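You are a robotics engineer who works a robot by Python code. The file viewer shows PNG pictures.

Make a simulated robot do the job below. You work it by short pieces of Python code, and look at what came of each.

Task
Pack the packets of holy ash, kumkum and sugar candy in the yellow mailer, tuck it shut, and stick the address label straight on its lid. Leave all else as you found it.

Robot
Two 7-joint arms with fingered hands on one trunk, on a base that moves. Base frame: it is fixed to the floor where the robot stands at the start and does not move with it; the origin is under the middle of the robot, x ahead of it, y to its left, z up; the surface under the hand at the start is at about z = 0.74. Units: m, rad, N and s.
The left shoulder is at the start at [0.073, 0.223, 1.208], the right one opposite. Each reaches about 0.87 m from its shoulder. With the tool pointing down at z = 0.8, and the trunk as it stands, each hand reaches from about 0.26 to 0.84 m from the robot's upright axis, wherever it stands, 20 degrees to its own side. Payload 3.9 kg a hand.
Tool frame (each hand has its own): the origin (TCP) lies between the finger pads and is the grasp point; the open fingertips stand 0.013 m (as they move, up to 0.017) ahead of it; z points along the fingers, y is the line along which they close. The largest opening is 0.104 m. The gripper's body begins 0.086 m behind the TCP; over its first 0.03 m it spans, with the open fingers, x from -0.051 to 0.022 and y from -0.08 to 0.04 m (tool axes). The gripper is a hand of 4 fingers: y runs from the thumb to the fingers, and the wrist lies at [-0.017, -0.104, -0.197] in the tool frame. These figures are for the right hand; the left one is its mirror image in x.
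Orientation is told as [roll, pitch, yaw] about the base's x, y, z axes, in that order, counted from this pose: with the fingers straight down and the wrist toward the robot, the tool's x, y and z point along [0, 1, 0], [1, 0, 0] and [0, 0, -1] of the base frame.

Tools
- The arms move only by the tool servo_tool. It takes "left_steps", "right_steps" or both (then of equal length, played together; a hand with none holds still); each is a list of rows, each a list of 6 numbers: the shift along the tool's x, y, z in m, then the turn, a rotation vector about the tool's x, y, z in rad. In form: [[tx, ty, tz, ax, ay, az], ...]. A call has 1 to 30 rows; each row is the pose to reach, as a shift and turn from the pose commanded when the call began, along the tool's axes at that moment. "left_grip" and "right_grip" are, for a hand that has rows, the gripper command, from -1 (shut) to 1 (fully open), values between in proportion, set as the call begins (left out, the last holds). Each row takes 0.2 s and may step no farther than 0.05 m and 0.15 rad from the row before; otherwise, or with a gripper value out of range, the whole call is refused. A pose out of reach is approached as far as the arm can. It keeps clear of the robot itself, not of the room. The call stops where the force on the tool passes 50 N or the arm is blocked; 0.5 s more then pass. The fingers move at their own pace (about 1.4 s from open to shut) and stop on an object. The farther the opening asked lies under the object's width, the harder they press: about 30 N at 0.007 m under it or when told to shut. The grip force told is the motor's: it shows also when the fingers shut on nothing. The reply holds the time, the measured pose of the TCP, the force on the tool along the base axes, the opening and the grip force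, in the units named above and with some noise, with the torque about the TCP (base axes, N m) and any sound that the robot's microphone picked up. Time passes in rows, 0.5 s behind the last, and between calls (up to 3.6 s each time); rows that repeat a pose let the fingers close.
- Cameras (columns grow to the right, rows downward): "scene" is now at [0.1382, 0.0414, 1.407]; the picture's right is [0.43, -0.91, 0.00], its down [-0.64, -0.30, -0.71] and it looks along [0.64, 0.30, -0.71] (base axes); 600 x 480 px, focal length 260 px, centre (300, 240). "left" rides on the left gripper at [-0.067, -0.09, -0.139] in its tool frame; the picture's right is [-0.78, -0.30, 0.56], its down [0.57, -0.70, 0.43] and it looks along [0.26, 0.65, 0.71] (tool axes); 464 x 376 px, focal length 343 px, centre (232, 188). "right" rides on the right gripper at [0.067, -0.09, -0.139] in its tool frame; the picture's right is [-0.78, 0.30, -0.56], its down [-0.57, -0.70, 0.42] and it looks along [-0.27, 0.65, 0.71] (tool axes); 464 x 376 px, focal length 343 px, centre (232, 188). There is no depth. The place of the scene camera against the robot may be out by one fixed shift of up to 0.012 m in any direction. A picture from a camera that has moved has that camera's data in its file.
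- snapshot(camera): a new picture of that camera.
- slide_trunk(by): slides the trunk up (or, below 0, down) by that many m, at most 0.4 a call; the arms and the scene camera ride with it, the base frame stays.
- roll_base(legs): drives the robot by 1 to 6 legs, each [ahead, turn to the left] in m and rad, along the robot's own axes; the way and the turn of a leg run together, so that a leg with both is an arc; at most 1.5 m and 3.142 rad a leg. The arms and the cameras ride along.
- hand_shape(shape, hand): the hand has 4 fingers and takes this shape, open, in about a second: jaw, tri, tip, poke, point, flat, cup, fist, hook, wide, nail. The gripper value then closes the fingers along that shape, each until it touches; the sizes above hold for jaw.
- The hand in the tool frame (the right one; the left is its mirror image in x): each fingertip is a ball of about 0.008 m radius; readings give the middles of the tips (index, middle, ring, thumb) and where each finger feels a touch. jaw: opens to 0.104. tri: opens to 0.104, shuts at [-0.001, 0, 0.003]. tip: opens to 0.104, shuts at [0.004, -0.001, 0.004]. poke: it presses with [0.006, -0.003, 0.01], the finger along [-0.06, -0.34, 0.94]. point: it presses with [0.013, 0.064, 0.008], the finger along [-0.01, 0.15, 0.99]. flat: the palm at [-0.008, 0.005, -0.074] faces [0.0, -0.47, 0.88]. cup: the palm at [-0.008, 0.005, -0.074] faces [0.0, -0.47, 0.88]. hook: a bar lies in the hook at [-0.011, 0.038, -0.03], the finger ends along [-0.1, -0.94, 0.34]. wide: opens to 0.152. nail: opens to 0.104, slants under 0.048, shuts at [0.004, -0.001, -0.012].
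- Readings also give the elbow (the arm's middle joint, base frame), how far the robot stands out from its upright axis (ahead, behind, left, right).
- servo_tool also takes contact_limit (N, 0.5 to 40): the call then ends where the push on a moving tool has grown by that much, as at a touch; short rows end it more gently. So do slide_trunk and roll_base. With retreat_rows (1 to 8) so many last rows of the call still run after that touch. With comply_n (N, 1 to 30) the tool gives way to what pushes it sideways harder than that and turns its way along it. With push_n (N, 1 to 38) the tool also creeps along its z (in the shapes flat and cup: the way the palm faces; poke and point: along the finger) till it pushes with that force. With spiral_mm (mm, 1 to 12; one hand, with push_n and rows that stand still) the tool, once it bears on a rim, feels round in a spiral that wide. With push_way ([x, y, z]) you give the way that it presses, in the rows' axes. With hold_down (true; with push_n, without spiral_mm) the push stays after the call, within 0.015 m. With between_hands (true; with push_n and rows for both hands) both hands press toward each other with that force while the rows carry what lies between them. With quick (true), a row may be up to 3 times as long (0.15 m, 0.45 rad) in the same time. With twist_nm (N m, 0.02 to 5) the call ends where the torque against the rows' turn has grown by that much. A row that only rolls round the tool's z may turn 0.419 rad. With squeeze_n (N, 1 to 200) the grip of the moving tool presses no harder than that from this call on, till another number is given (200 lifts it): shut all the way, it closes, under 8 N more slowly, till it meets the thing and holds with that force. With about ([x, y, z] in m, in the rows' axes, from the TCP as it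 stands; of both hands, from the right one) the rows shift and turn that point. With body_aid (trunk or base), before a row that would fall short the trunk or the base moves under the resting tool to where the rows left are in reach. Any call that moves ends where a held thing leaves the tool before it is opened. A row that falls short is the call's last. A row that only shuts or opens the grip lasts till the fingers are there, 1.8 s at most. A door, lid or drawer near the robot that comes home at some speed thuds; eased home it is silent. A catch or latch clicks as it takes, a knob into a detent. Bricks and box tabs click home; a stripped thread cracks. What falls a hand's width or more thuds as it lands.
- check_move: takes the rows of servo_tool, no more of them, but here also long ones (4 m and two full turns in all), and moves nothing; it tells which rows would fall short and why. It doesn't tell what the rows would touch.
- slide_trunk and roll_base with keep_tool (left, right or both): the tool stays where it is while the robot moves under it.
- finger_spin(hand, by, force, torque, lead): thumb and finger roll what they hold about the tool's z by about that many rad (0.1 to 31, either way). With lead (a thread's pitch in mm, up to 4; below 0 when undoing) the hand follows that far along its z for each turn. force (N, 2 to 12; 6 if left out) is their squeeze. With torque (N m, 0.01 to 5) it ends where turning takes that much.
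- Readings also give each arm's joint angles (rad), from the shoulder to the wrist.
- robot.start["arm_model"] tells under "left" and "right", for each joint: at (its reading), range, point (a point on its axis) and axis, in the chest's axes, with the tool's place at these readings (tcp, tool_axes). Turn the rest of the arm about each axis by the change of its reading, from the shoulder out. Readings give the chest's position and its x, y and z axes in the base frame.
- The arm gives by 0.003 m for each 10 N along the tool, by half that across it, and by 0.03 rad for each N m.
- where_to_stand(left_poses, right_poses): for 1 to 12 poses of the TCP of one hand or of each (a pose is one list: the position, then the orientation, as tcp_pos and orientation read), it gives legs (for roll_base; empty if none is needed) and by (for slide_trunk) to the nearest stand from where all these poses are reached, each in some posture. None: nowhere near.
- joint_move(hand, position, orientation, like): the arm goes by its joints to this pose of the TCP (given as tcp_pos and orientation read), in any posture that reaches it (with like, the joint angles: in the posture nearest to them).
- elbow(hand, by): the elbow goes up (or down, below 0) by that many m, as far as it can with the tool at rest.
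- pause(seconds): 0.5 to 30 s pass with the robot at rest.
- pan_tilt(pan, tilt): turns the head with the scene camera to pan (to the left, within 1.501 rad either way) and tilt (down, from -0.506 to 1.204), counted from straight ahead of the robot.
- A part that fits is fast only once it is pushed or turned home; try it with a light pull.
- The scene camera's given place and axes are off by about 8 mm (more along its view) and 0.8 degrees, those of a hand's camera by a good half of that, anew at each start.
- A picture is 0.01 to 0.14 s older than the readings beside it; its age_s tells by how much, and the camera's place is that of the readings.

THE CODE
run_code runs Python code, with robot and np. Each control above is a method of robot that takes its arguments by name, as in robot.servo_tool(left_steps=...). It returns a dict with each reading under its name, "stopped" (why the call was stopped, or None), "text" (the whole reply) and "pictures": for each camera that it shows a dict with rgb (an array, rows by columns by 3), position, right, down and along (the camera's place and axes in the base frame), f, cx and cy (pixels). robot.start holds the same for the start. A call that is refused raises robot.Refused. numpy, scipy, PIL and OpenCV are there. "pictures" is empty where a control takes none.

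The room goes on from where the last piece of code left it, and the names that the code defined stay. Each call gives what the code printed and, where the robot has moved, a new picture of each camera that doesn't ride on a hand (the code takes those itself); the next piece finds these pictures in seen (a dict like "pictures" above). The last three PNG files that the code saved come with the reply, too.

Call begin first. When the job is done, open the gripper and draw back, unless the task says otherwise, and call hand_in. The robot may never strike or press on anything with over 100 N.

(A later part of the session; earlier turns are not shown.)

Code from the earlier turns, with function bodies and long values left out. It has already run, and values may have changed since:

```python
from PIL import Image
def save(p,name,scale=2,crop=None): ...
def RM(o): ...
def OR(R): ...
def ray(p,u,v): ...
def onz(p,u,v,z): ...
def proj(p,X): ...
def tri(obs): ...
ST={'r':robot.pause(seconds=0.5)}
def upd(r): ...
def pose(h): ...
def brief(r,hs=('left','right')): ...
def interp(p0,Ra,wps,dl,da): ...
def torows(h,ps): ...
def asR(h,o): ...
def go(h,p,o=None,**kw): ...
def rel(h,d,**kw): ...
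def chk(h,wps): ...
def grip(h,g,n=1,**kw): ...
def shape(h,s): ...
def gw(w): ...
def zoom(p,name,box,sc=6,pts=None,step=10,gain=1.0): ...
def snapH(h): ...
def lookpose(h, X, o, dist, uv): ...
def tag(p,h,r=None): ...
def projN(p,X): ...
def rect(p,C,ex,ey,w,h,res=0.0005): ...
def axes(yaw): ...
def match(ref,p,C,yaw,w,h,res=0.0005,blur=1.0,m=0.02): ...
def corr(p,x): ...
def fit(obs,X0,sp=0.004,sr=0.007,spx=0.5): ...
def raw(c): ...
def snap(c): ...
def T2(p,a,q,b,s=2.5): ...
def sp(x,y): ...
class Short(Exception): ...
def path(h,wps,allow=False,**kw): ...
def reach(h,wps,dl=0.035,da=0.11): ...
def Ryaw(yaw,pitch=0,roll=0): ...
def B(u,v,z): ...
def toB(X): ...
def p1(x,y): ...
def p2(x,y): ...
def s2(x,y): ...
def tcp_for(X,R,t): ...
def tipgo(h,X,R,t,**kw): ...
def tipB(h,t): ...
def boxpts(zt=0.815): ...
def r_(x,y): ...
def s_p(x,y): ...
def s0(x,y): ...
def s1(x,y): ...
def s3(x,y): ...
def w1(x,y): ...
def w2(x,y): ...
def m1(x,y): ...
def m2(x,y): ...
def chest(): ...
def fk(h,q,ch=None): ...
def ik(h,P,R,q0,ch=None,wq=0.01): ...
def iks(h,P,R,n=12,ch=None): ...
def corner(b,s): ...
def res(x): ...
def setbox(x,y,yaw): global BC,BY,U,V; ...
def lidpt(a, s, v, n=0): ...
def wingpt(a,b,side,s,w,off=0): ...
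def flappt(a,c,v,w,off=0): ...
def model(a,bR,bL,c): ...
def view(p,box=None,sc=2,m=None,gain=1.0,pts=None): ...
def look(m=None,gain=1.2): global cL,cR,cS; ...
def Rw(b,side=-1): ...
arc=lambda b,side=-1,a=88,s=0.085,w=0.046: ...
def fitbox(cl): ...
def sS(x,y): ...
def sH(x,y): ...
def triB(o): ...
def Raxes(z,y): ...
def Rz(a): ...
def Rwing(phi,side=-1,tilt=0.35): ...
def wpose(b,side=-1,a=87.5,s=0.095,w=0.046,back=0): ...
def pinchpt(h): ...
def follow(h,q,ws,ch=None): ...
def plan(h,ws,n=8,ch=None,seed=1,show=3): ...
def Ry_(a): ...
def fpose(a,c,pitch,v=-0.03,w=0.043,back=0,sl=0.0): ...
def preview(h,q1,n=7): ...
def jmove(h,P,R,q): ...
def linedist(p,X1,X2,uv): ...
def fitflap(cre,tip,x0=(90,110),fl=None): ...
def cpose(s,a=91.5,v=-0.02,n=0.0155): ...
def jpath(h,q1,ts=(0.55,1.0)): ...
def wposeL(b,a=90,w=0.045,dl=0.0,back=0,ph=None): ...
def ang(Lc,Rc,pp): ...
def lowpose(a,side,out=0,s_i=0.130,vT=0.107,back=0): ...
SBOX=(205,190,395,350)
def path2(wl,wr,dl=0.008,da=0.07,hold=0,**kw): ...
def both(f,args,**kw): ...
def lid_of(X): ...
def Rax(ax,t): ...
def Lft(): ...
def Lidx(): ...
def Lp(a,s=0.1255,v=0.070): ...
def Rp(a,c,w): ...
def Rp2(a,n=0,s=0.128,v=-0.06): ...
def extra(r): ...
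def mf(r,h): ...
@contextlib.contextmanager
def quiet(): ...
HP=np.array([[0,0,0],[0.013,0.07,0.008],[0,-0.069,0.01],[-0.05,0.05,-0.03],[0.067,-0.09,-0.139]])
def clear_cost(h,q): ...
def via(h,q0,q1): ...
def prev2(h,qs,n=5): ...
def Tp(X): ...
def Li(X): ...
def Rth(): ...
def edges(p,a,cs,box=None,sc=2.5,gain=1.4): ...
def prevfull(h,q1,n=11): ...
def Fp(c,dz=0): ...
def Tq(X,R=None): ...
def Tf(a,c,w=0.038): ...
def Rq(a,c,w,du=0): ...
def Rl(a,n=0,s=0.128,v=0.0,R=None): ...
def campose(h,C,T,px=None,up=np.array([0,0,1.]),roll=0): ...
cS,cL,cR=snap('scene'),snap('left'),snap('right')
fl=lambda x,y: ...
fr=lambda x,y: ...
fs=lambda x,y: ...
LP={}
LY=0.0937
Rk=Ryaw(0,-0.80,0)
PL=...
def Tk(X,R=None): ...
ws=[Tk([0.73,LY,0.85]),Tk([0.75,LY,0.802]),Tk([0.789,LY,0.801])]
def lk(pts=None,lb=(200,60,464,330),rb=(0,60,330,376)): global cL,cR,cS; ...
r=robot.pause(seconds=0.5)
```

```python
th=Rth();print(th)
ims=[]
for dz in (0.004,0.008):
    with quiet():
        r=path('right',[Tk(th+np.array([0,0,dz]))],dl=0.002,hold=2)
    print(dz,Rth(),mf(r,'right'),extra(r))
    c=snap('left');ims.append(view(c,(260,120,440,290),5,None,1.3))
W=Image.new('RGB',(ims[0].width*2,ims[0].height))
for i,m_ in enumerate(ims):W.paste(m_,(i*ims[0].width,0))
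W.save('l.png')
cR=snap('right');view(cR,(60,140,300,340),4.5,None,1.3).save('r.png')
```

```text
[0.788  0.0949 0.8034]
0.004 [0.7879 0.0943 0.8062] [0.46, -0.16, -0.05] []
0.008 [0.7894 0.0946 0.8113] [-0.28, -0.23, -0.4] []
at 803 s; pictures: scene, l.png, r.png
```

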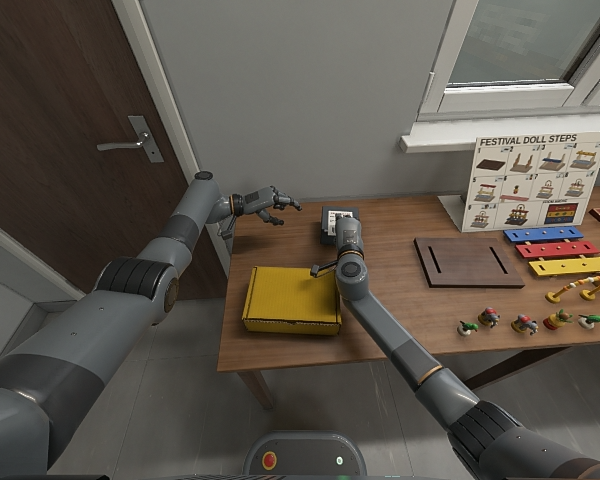

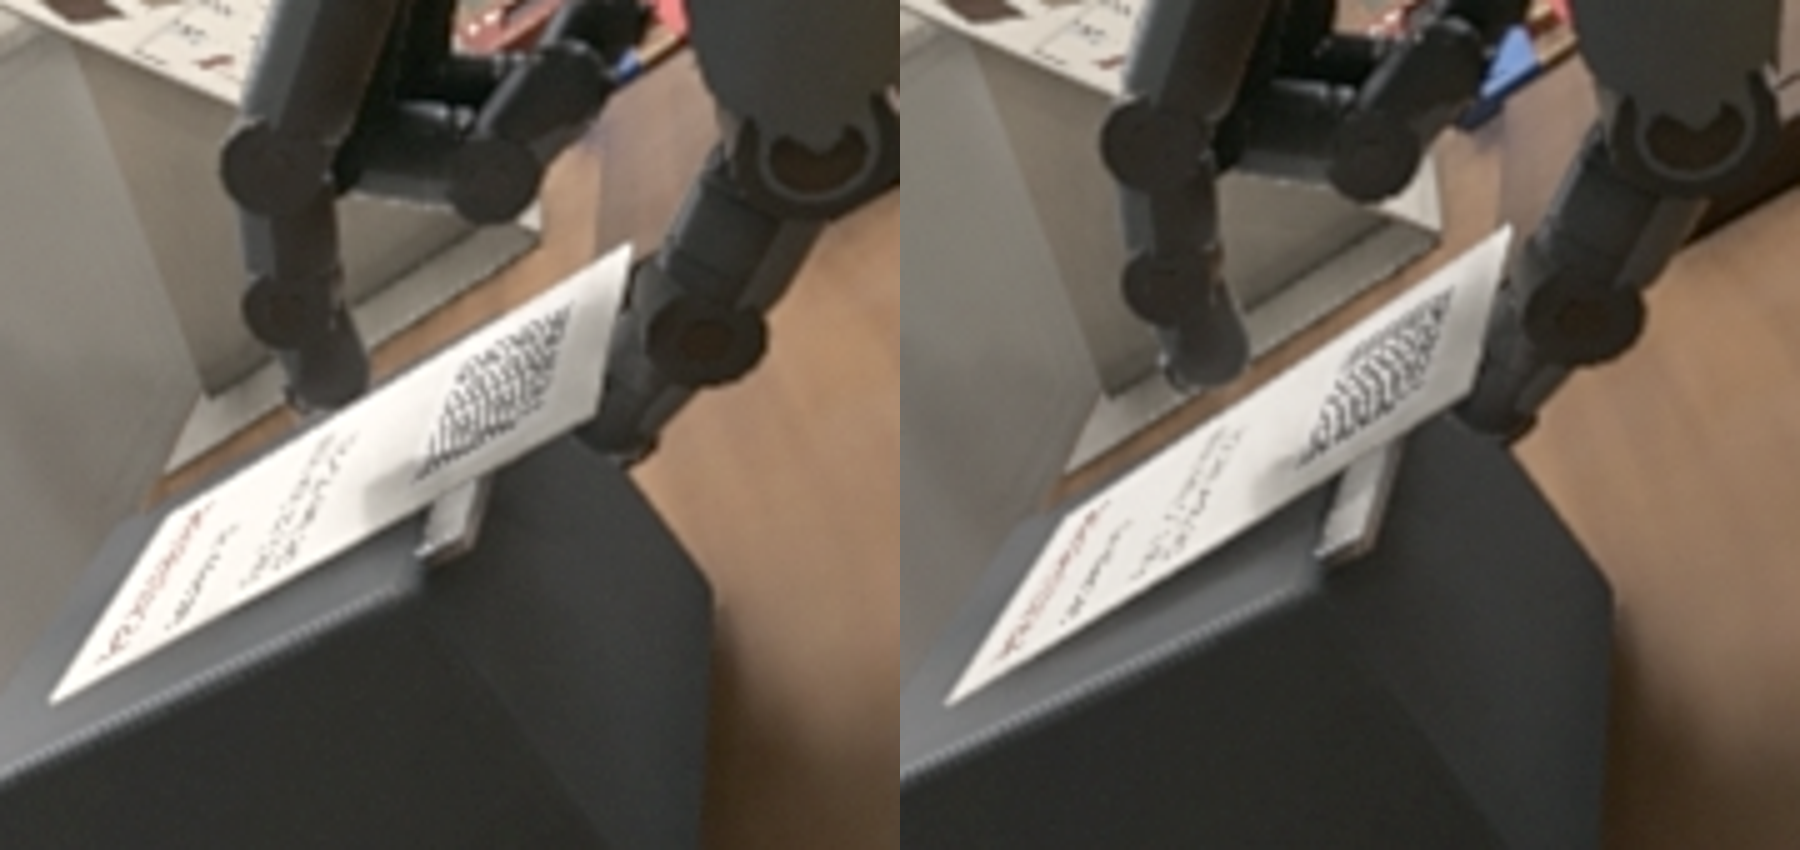

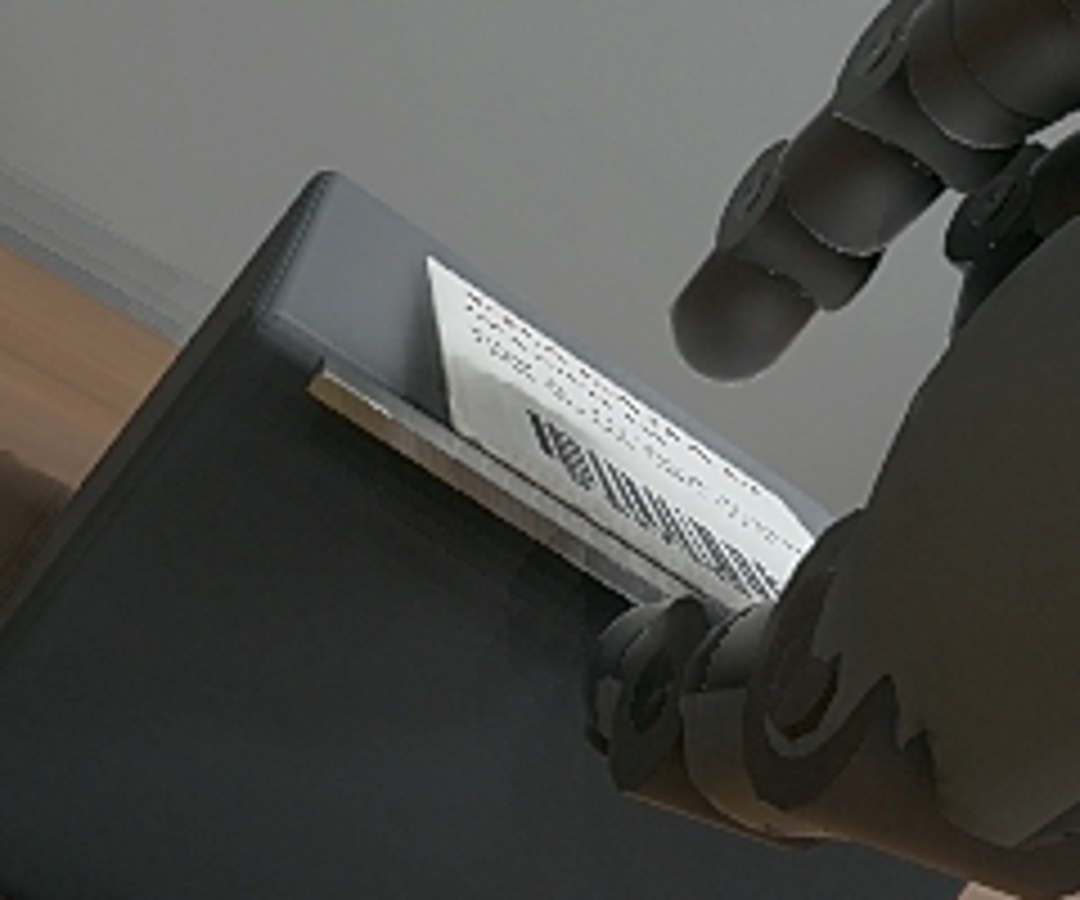

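```python
def arc(a,s=0.101,pit=-0.8,y=0.094):
    a=np.radians(a)
    X=np.array([0.895-s*np.cos(a)-0.008*np.sin(a),y,0.8152+s*np.sin(a)-0.008*np.cos(a)])
    return Tk(X,Ryaw(0,pit,0))
def wristz(w): return w[0]+w[1]@np.array([-0.017,-0.104,-0.197]), w[0]+w[1]@np.array([0.067,-0.09,-0.139])
W1=[arc(7,0.103,-0.8),arc(12,0.102,-0.83)]
print([np.round(wristz(w),3) for w in W1], np.round(wristz(pose('right')),3))
reach('right',W1)
with quiet(): r=path('right',W1,dl=0.003,da=0.02,hold=2)
print(Rth(),mf(r,'right'),extra(r))
lk([],lb=(220,60,464,310),rb=(40,120,330,376))
```

```text
[array([[0.593, 0.077, 0.902],
       [0.644, 0.161, 0.871]]), array([[0.592, 0.077, 0.905],
       [0.644, 0.161, 0.876]])] [[0.59  0.077 0.892]
 [0.641 0.161 0.862]]
right every row is in reach
[0.7928 0.0945 0.8285] [-0.16, 0.23, -0.12] []
at 805 s; pictures: scene, l.png, r.png, s.png
```

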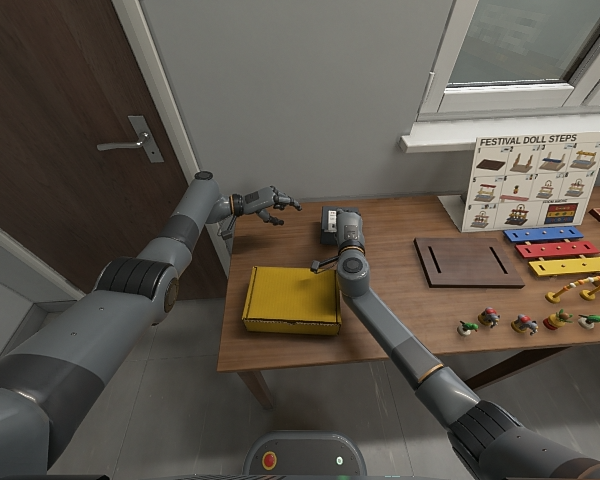

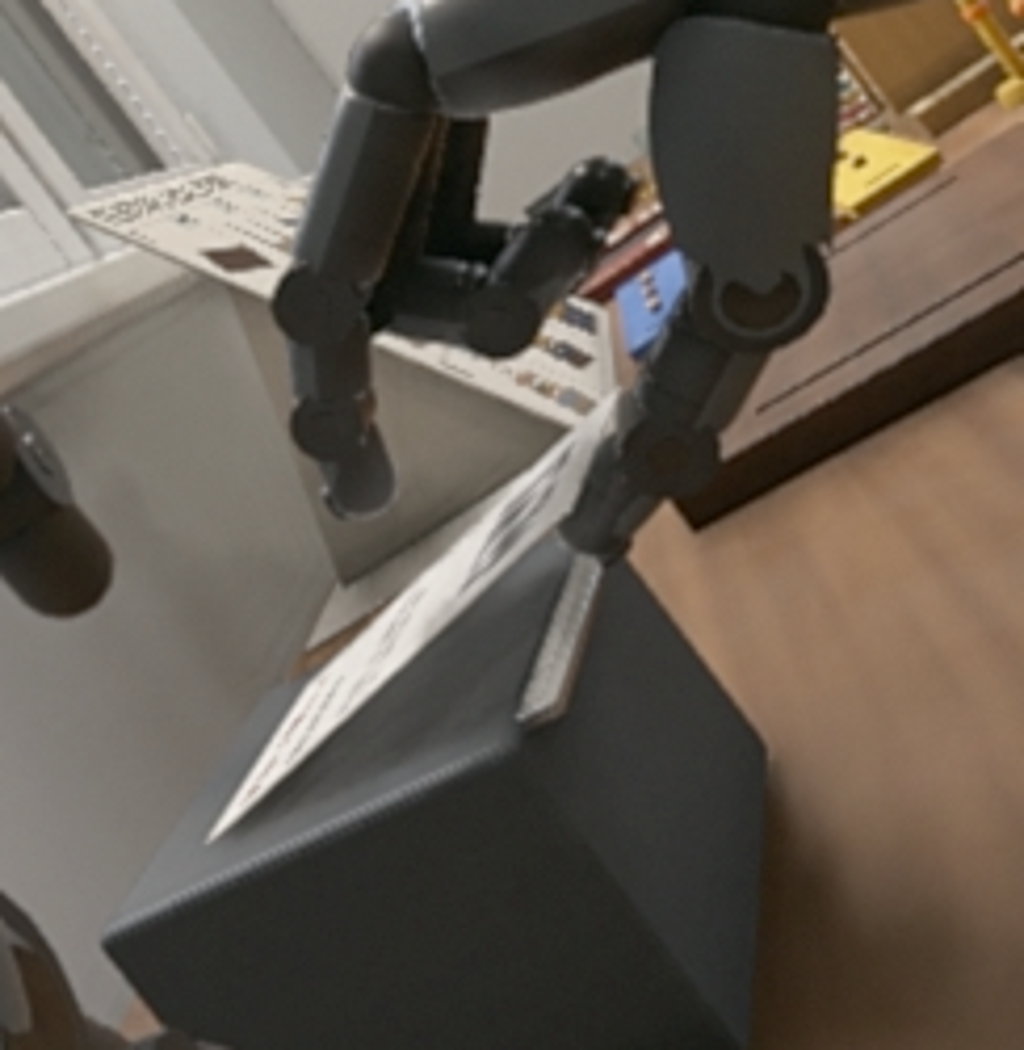

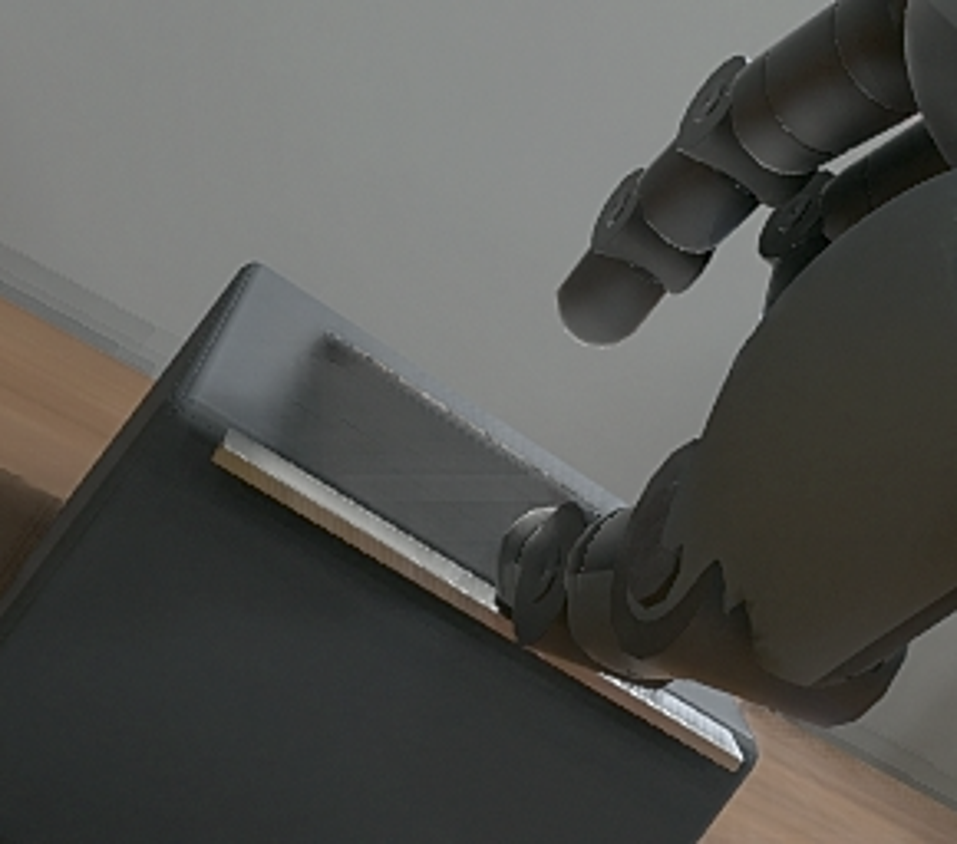

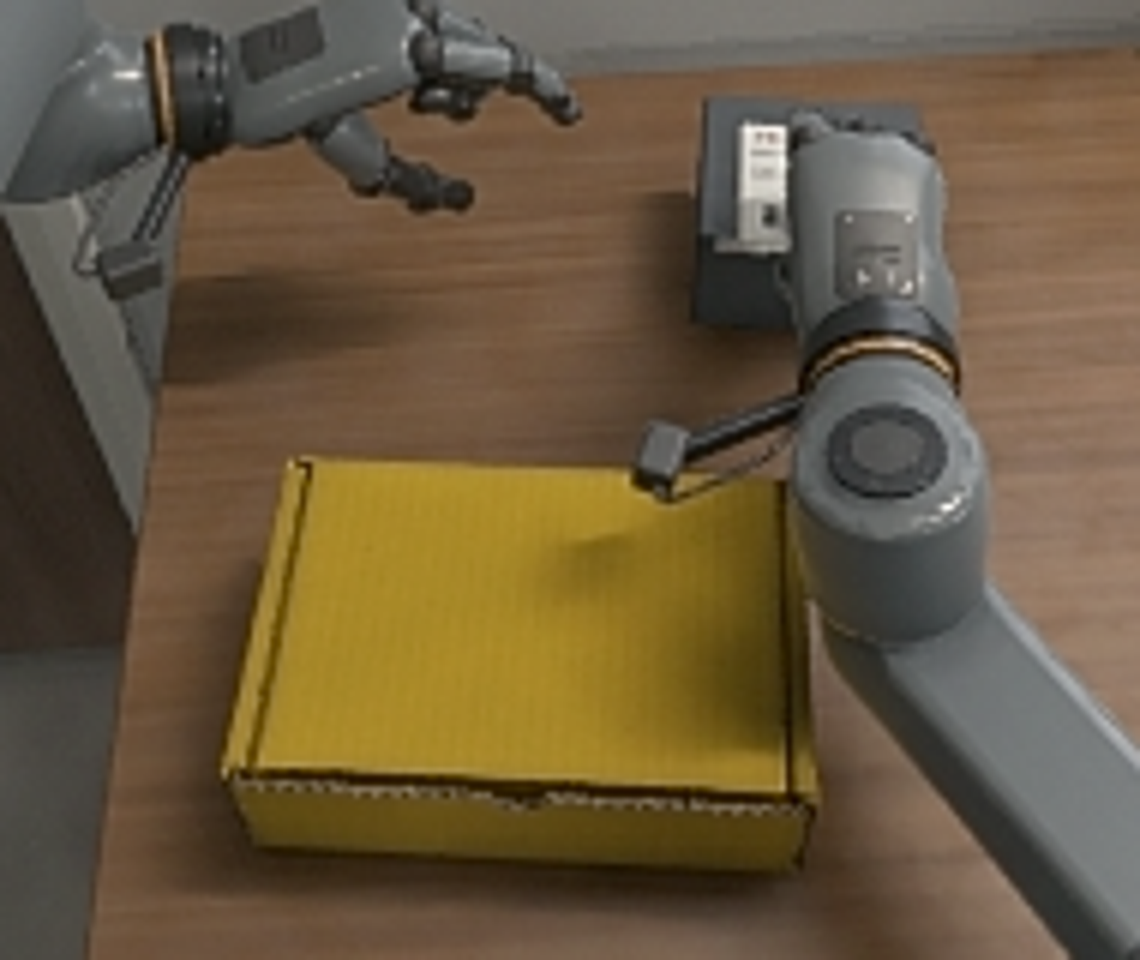

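```python
W1=[arc(15,0.101,-0.86),arc(18,0.100,-0.89)]
print([np.round(wristz(w),3) for w in W1])
reach('right',W1)
with quiet(): r=path('right',W1,dl=0.003,da=0.02,hold=1)
print(Rth(),mf(r,'right'),extra(r))
with quiet(): r=grip('right',gw(0.012),3,squeeze_n=6)
print(Rth(),r['right_grip_width'],r['right_fingertips'],extra(r))
lk([],lb=(220,60,464,310),rb=(40,120,330,376))
```

```text
[array([[0.592, 0.077, 0.903],
       [0.645, 0.161, 0.876]]), array([[0.592, 0.077, 0.902],
       [0.646, 0.161, 0.877]])]
right every row is in reach
[0.799  0.0949 0.8393] [0.3, 0.5, 0.2] []
[0.806  0.0942 0.8471] 0.0137 [[0.0083, 0.0126, 0.0043], [-0.011, -0.0026, -0.0455], [-0.0301, -0.0066, -0.0536], [-0.0001, -0.0135, 0.0034]] []
at 808 s; pictures: scene, l.png, r.png, s.png
```

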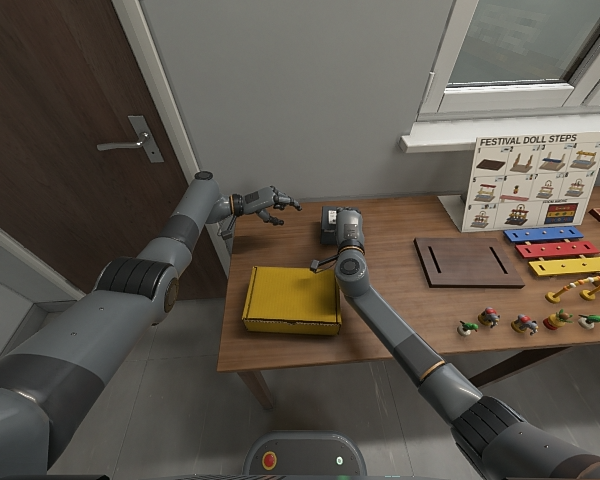

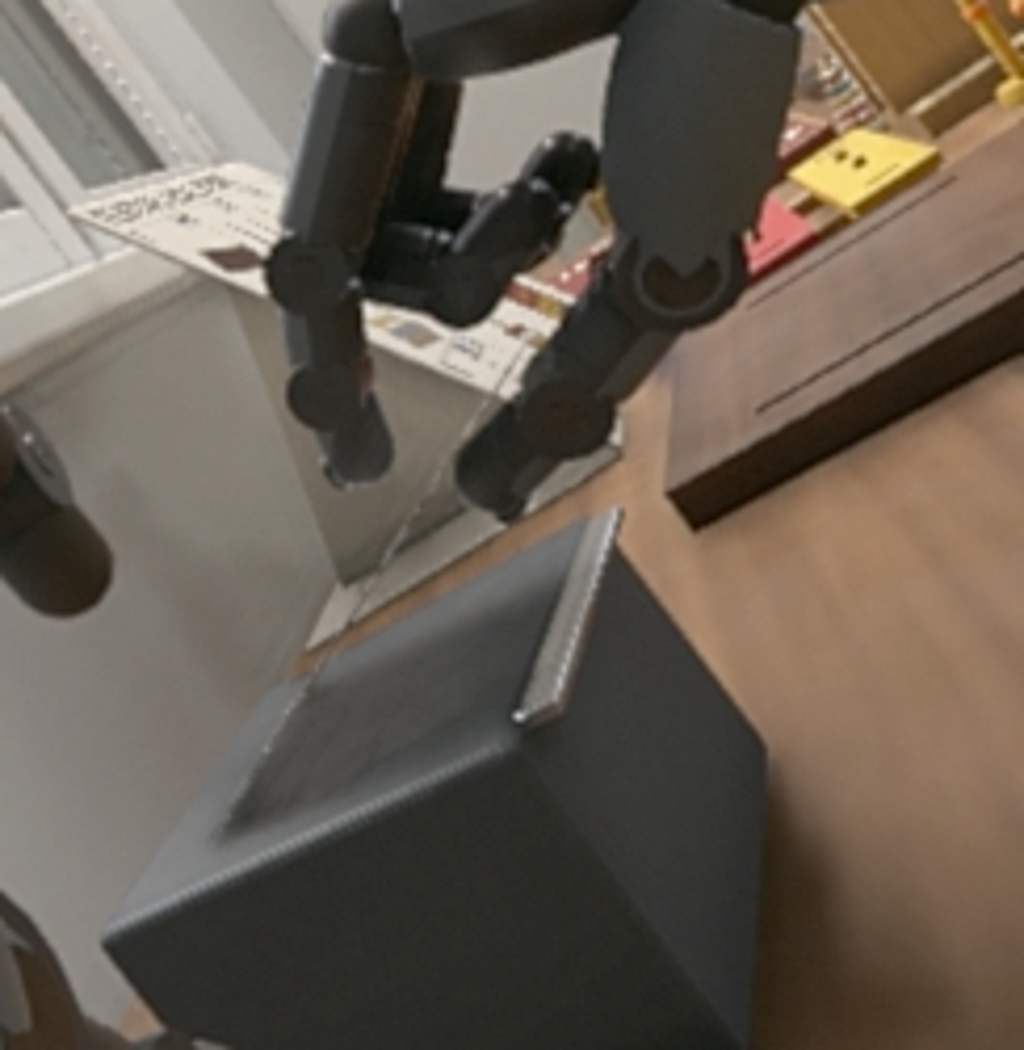

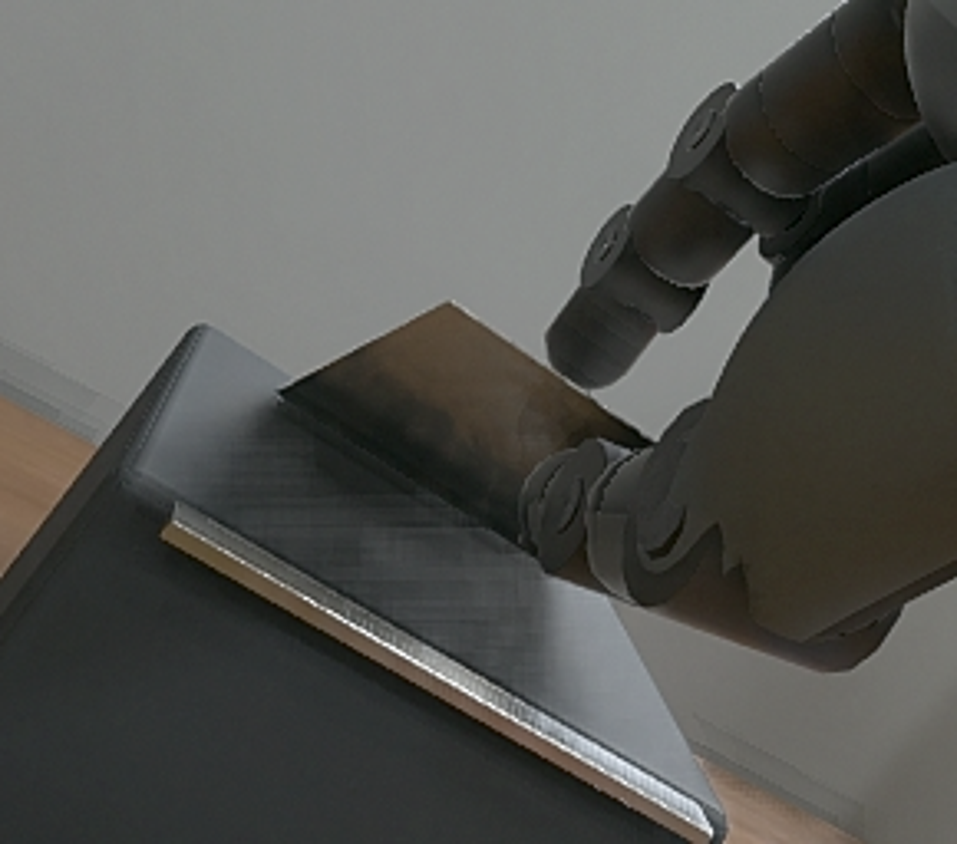

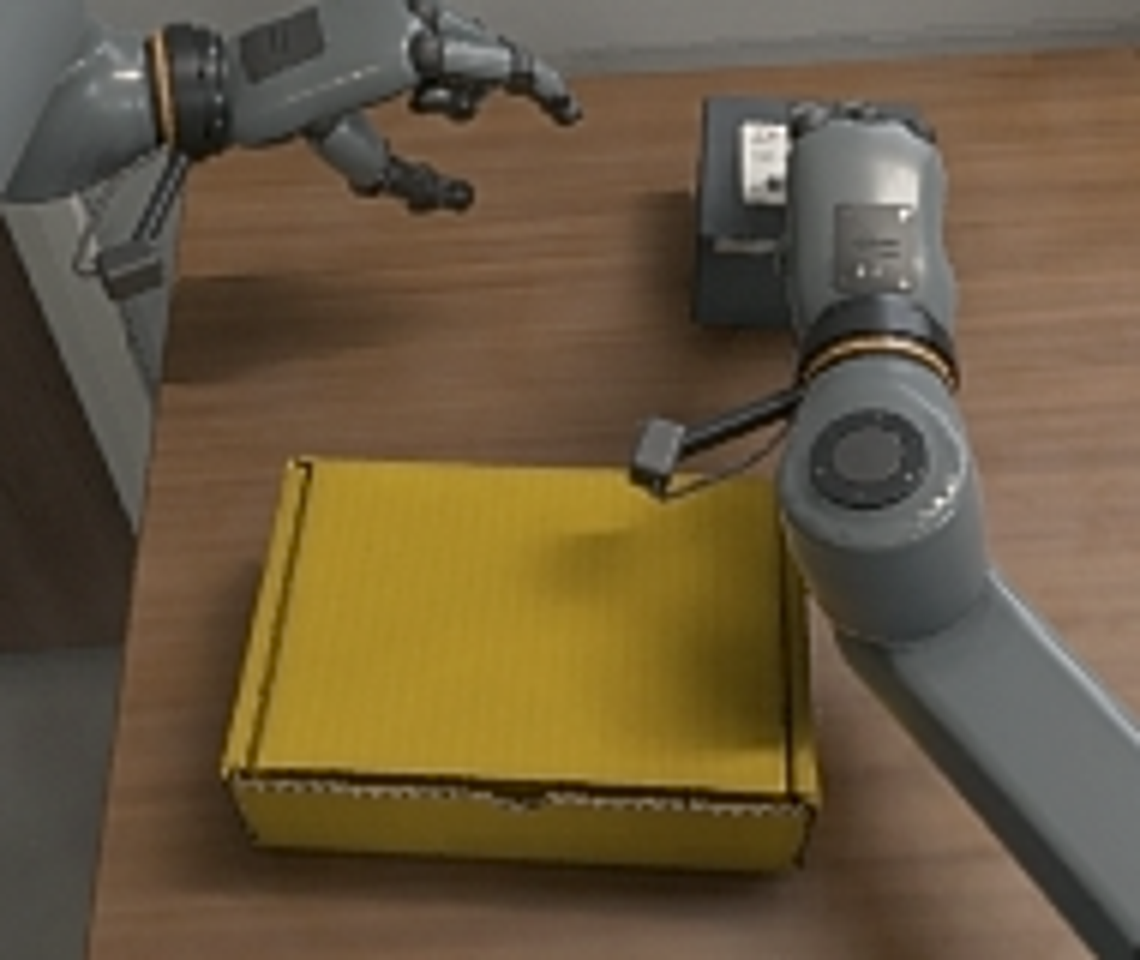

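```python
def ray(p,u,v):
    d=p['along']+p['right']*(u-p['cx'])/p['f']+p['down']*(v-p['cy'])/p['f'];return p['position'],d/np.linalg.norm(d)
def onpl(p,u,v,P,n):
    o,d=ray(p,u,v);return o+d*((np.array(P)-o)@n)/(d@n)
ey=np.array([0,1.,0])
a=onpl(cR,176.4,211.2,(0,0.1325,0),ey);b=onpl(cR,124.2,239.4,(0,0.1325,0),ey);print(a,b,np.linalg.norm(a-b))
print(tri([(cR,176.4,211.2),(cS,SBOX[0]+746/6,SBOX[1]+204/6)]),tri([(cR,124.2,239.4),(cL,269.5,260.2)]))
p,R=pose('right');ft=np.array(ST['r']['right_fingertips']);print(p,p+R@ft[0],p+R@ft[3])
def cand(a):
    a=np.radians(a);F=np.array([0.895,0,0.8152]);N=F+0.115*np.array([-np.cos(a),0,np.sin(a)])
    return [F+ey*0.1325,F+ey*0.055,N+ey*0.1325,N+ey*0.055]
for a in (20,23,26): print(a,[np.round(proj(cR,X),1) for X in cand(a)],[np.round(proj(cL,X),1) for X in cand(a)])
view(cL,(250,110,400,280),7,None,1.3,cand(24)+[p+R@ft[0],p+R@ft[3]]).save('l.png')
view(cR,(90,170,270,320),6,None,1.5,cand(24)+[p+R@ft[0],p+R@ft[3]]).save('r.png')
```

```text
[0.7799 0.1325 0.8626] [0.8654 0.1325 0.8226] 0.09441136032726376
(array([0.7922, 0.131 , 0.8618]), [array([-1.4, -1.3]), array([0.3, 0.1])]) (array([0.8961, 0.1291, 0.8144]), [array([-1.2,  1.2]), array([-0.8, -0.9])])
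[0.8118 0.0943 0.8597] [0.8231 0.1026 0.8668] [0.806  0.0942 0.8471]
20 [array([119.6, 237.4]), array([205.3, 292. ]), array([163., 224.]), array([295.7, 313.8])] [array([267.7, 260.1]), array([292.8, 222.4]), array([340.5, 166.1]), array([356.1, 139.5])]
23 [array([119.6, 237.4]), array([205.3, 292. ]), array([170.6, 212.2]), array([300.4, 302.1])] [array([267.7, 260.1]), array([292.8, 222.4]), array([333.5, 161.7]), array([350.4, 136.1])]
26 [array([119.6, 237.4]), array([205.3, 292. ]), array([177.7, 200.9]), array([304.5, 290.8])] [array([267.7, 260.1]), array([292.8, 222.4]), array([326.4, 157.6]), array([344.7, 132.9])]
at 808 s; pictures: l.png, r.png
```

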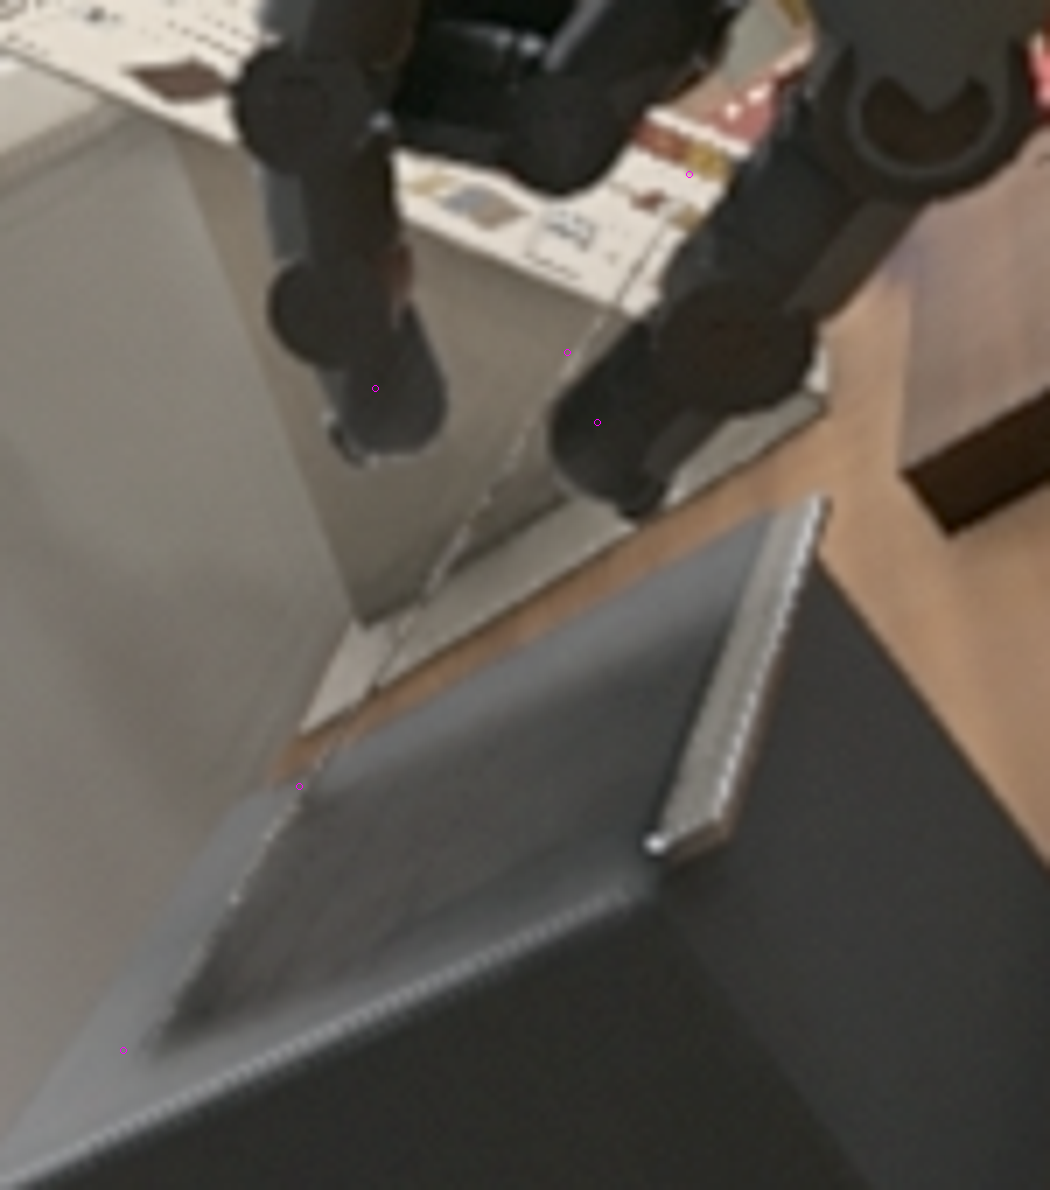

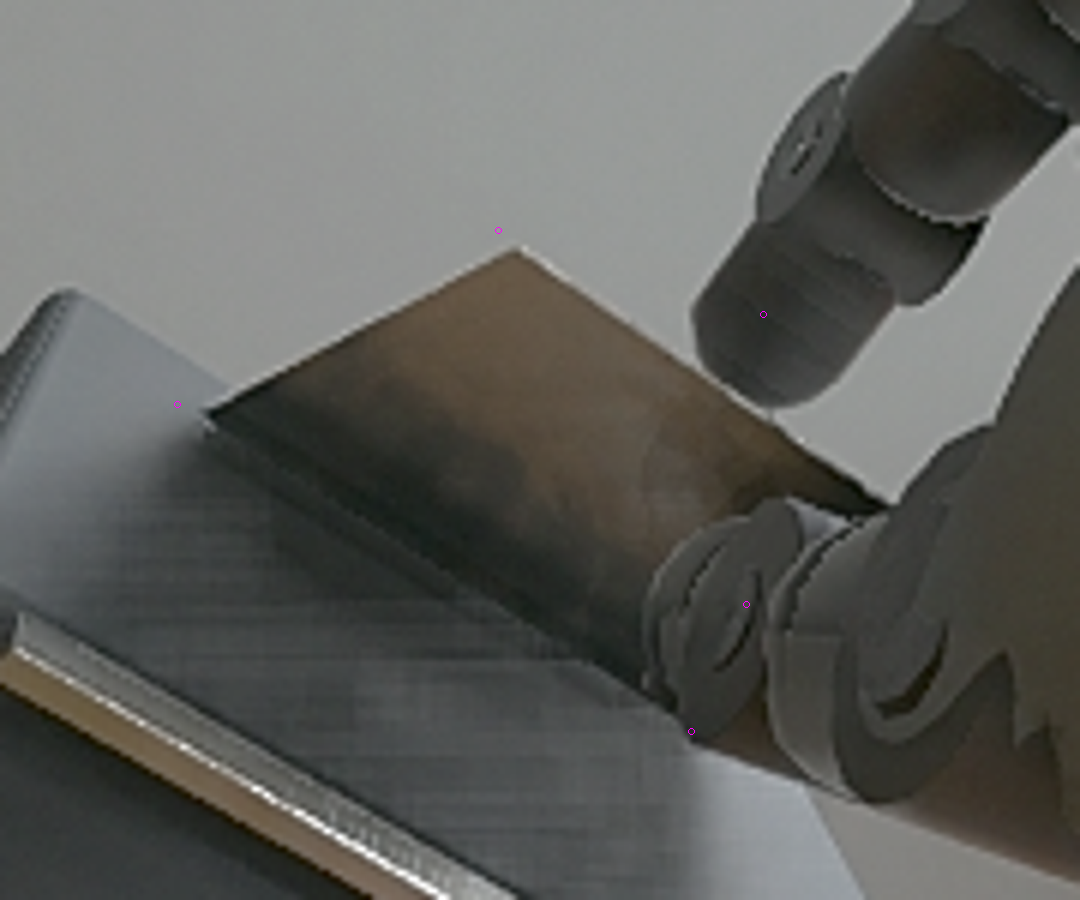

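```python
W1=[arc(27,0.097,-0.94),arc(30,0.099,-0.99,0.092)]
print([np.round(wristz(w),3) for w in W1])
reach('right',W1)
with quiet(): r=path('right',W1,dl=0.003,da=0.02,hold=1)
print(Rth(),mf(r,'right'),extra(r))
c0=snap('right');view(c0,(90,120,330,330),4,None,1.5).save('s.png')
with quiet(): r=grip('right',-1,4,squeeze_n=4)
print(Rth(),r['right_grip_width'],r['right_finger_force'],r['right_fingertips'],extra(r),mf(r,'right'))
print([l for l in r['text'].split('\n') if 'touch' in l])
cS,cL,cR=snap('scene'),snap('left'),snap('right')
view(cL,(220,60,464,310),4.2,None,1.3).save('l.png');view(cR,(90,120,330,330),4,None,1.5).save('r.png')
```

```text
[array([[0.59 , 0.077, 0.897],
       [0.645, 0.161, 0.874]]), array([[0.588, 0.075, 0.892],
       [0.644, 0.159, 0.872]])]
right every row is in reach
[0.803  0.0905 0.8565] [0.3, -0.2, 0.7] []
[0.8083 0.0907 0.8641] 0.0001 4.4 [[0.0069, 0.0048, 0.0045], [-0.0113, -0.0031, -0.0534], [-0.0299, -0.0061, -0.0602], [0.0001, -0.0052, 0.0027]] [] [-0.19, -0.02, 0.15]
['right_touch: [[0.0049, 0.0003, 0.0054], -, -, [0.0022, 0.0006, 0.002]]']
at 812 s; pictures: scene, s.png, l.png, r.png
```

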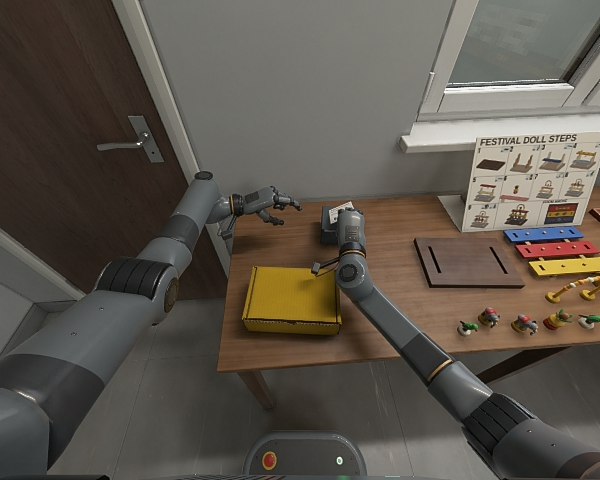

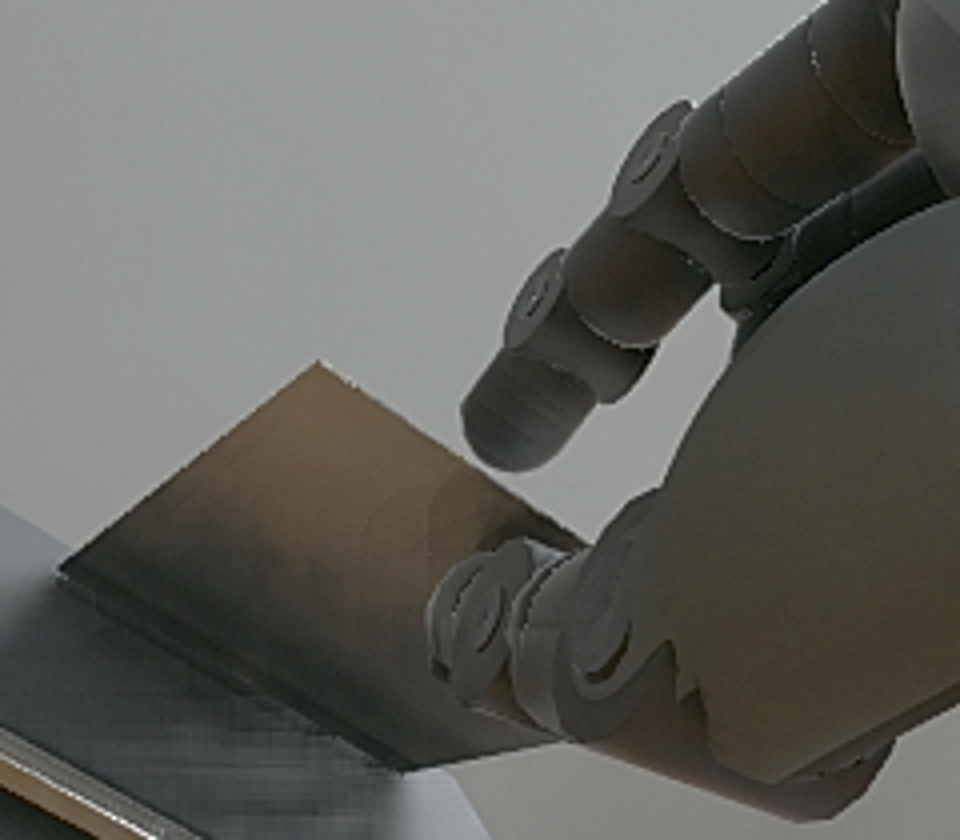

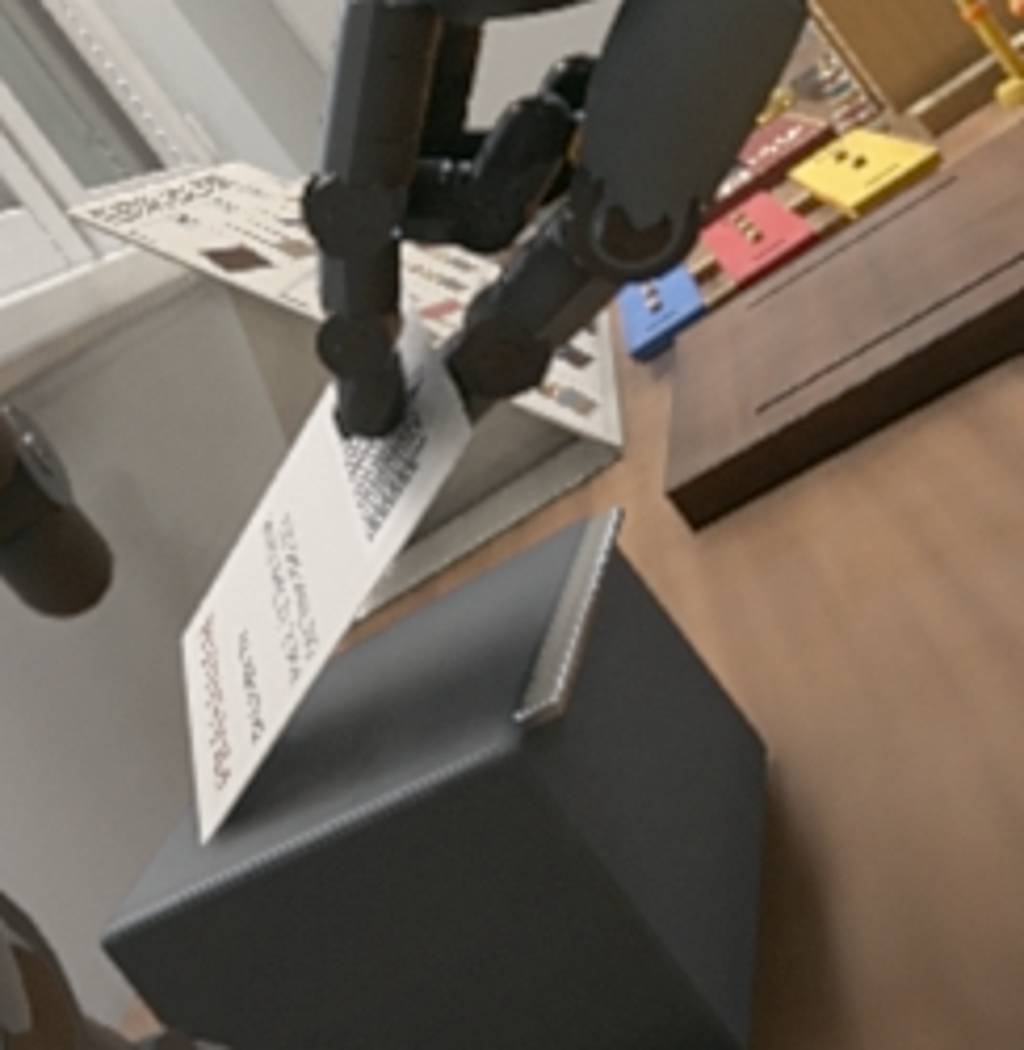

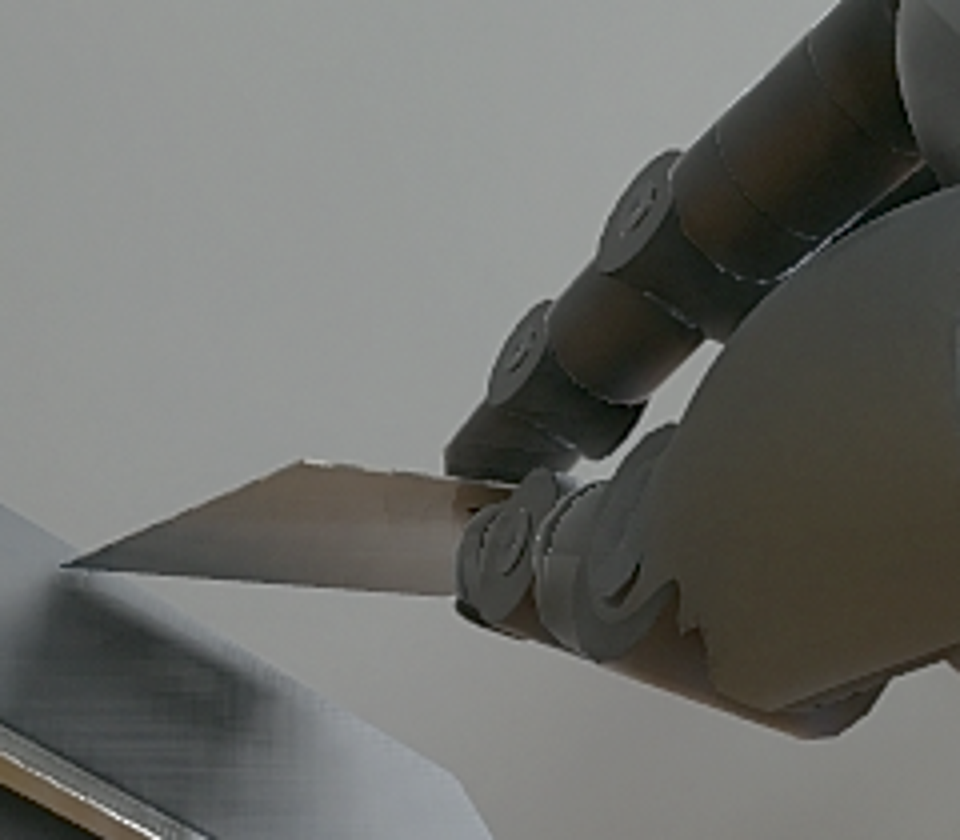

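```python
p,R=pose('right')
W1=[(p+np.array([0,0,0.04]),R)]
reach('right',W1)
with quiet(): r=path('right',W1,dl=0.005,hold=3)
print(pose('right')[0],mf(r,'right'),extra(r),r['right_grip_width'],r['right_finger_force'],r['right_fingertips'],[l for l in r['text'].split('\n') if 'touch' in l])
cS,cL,cR=snap('scene'),snap('left'),snap('right')
view(cL,(200,40,400,260),5,None,1.3).save('l.png');view(cR,(70,170,330,330),5,None,1.5).save('r.png');view(cS,(300,170,400,260),10,None,1.2).save('s.png')
```

```text
right every row is in reach
[0.8084 0.0903 0.9114] [-0.1, 0.07, 0.14] [] 0.0001 3.9 [[0.0069, 0.0048, 0.0045], [-0.0115, -0.0032, -0.0542], [-0.0299, -0.0061, -0.0602], [0.0001, -0.0052, 0.0027]] ['right_touch: [[0.0044, 0.0001, 0.0044], -, -, [0.0044, -0.0002, 0.0026]]']
at 814 s; pictures: scene, l.png, r.png, s.png
```

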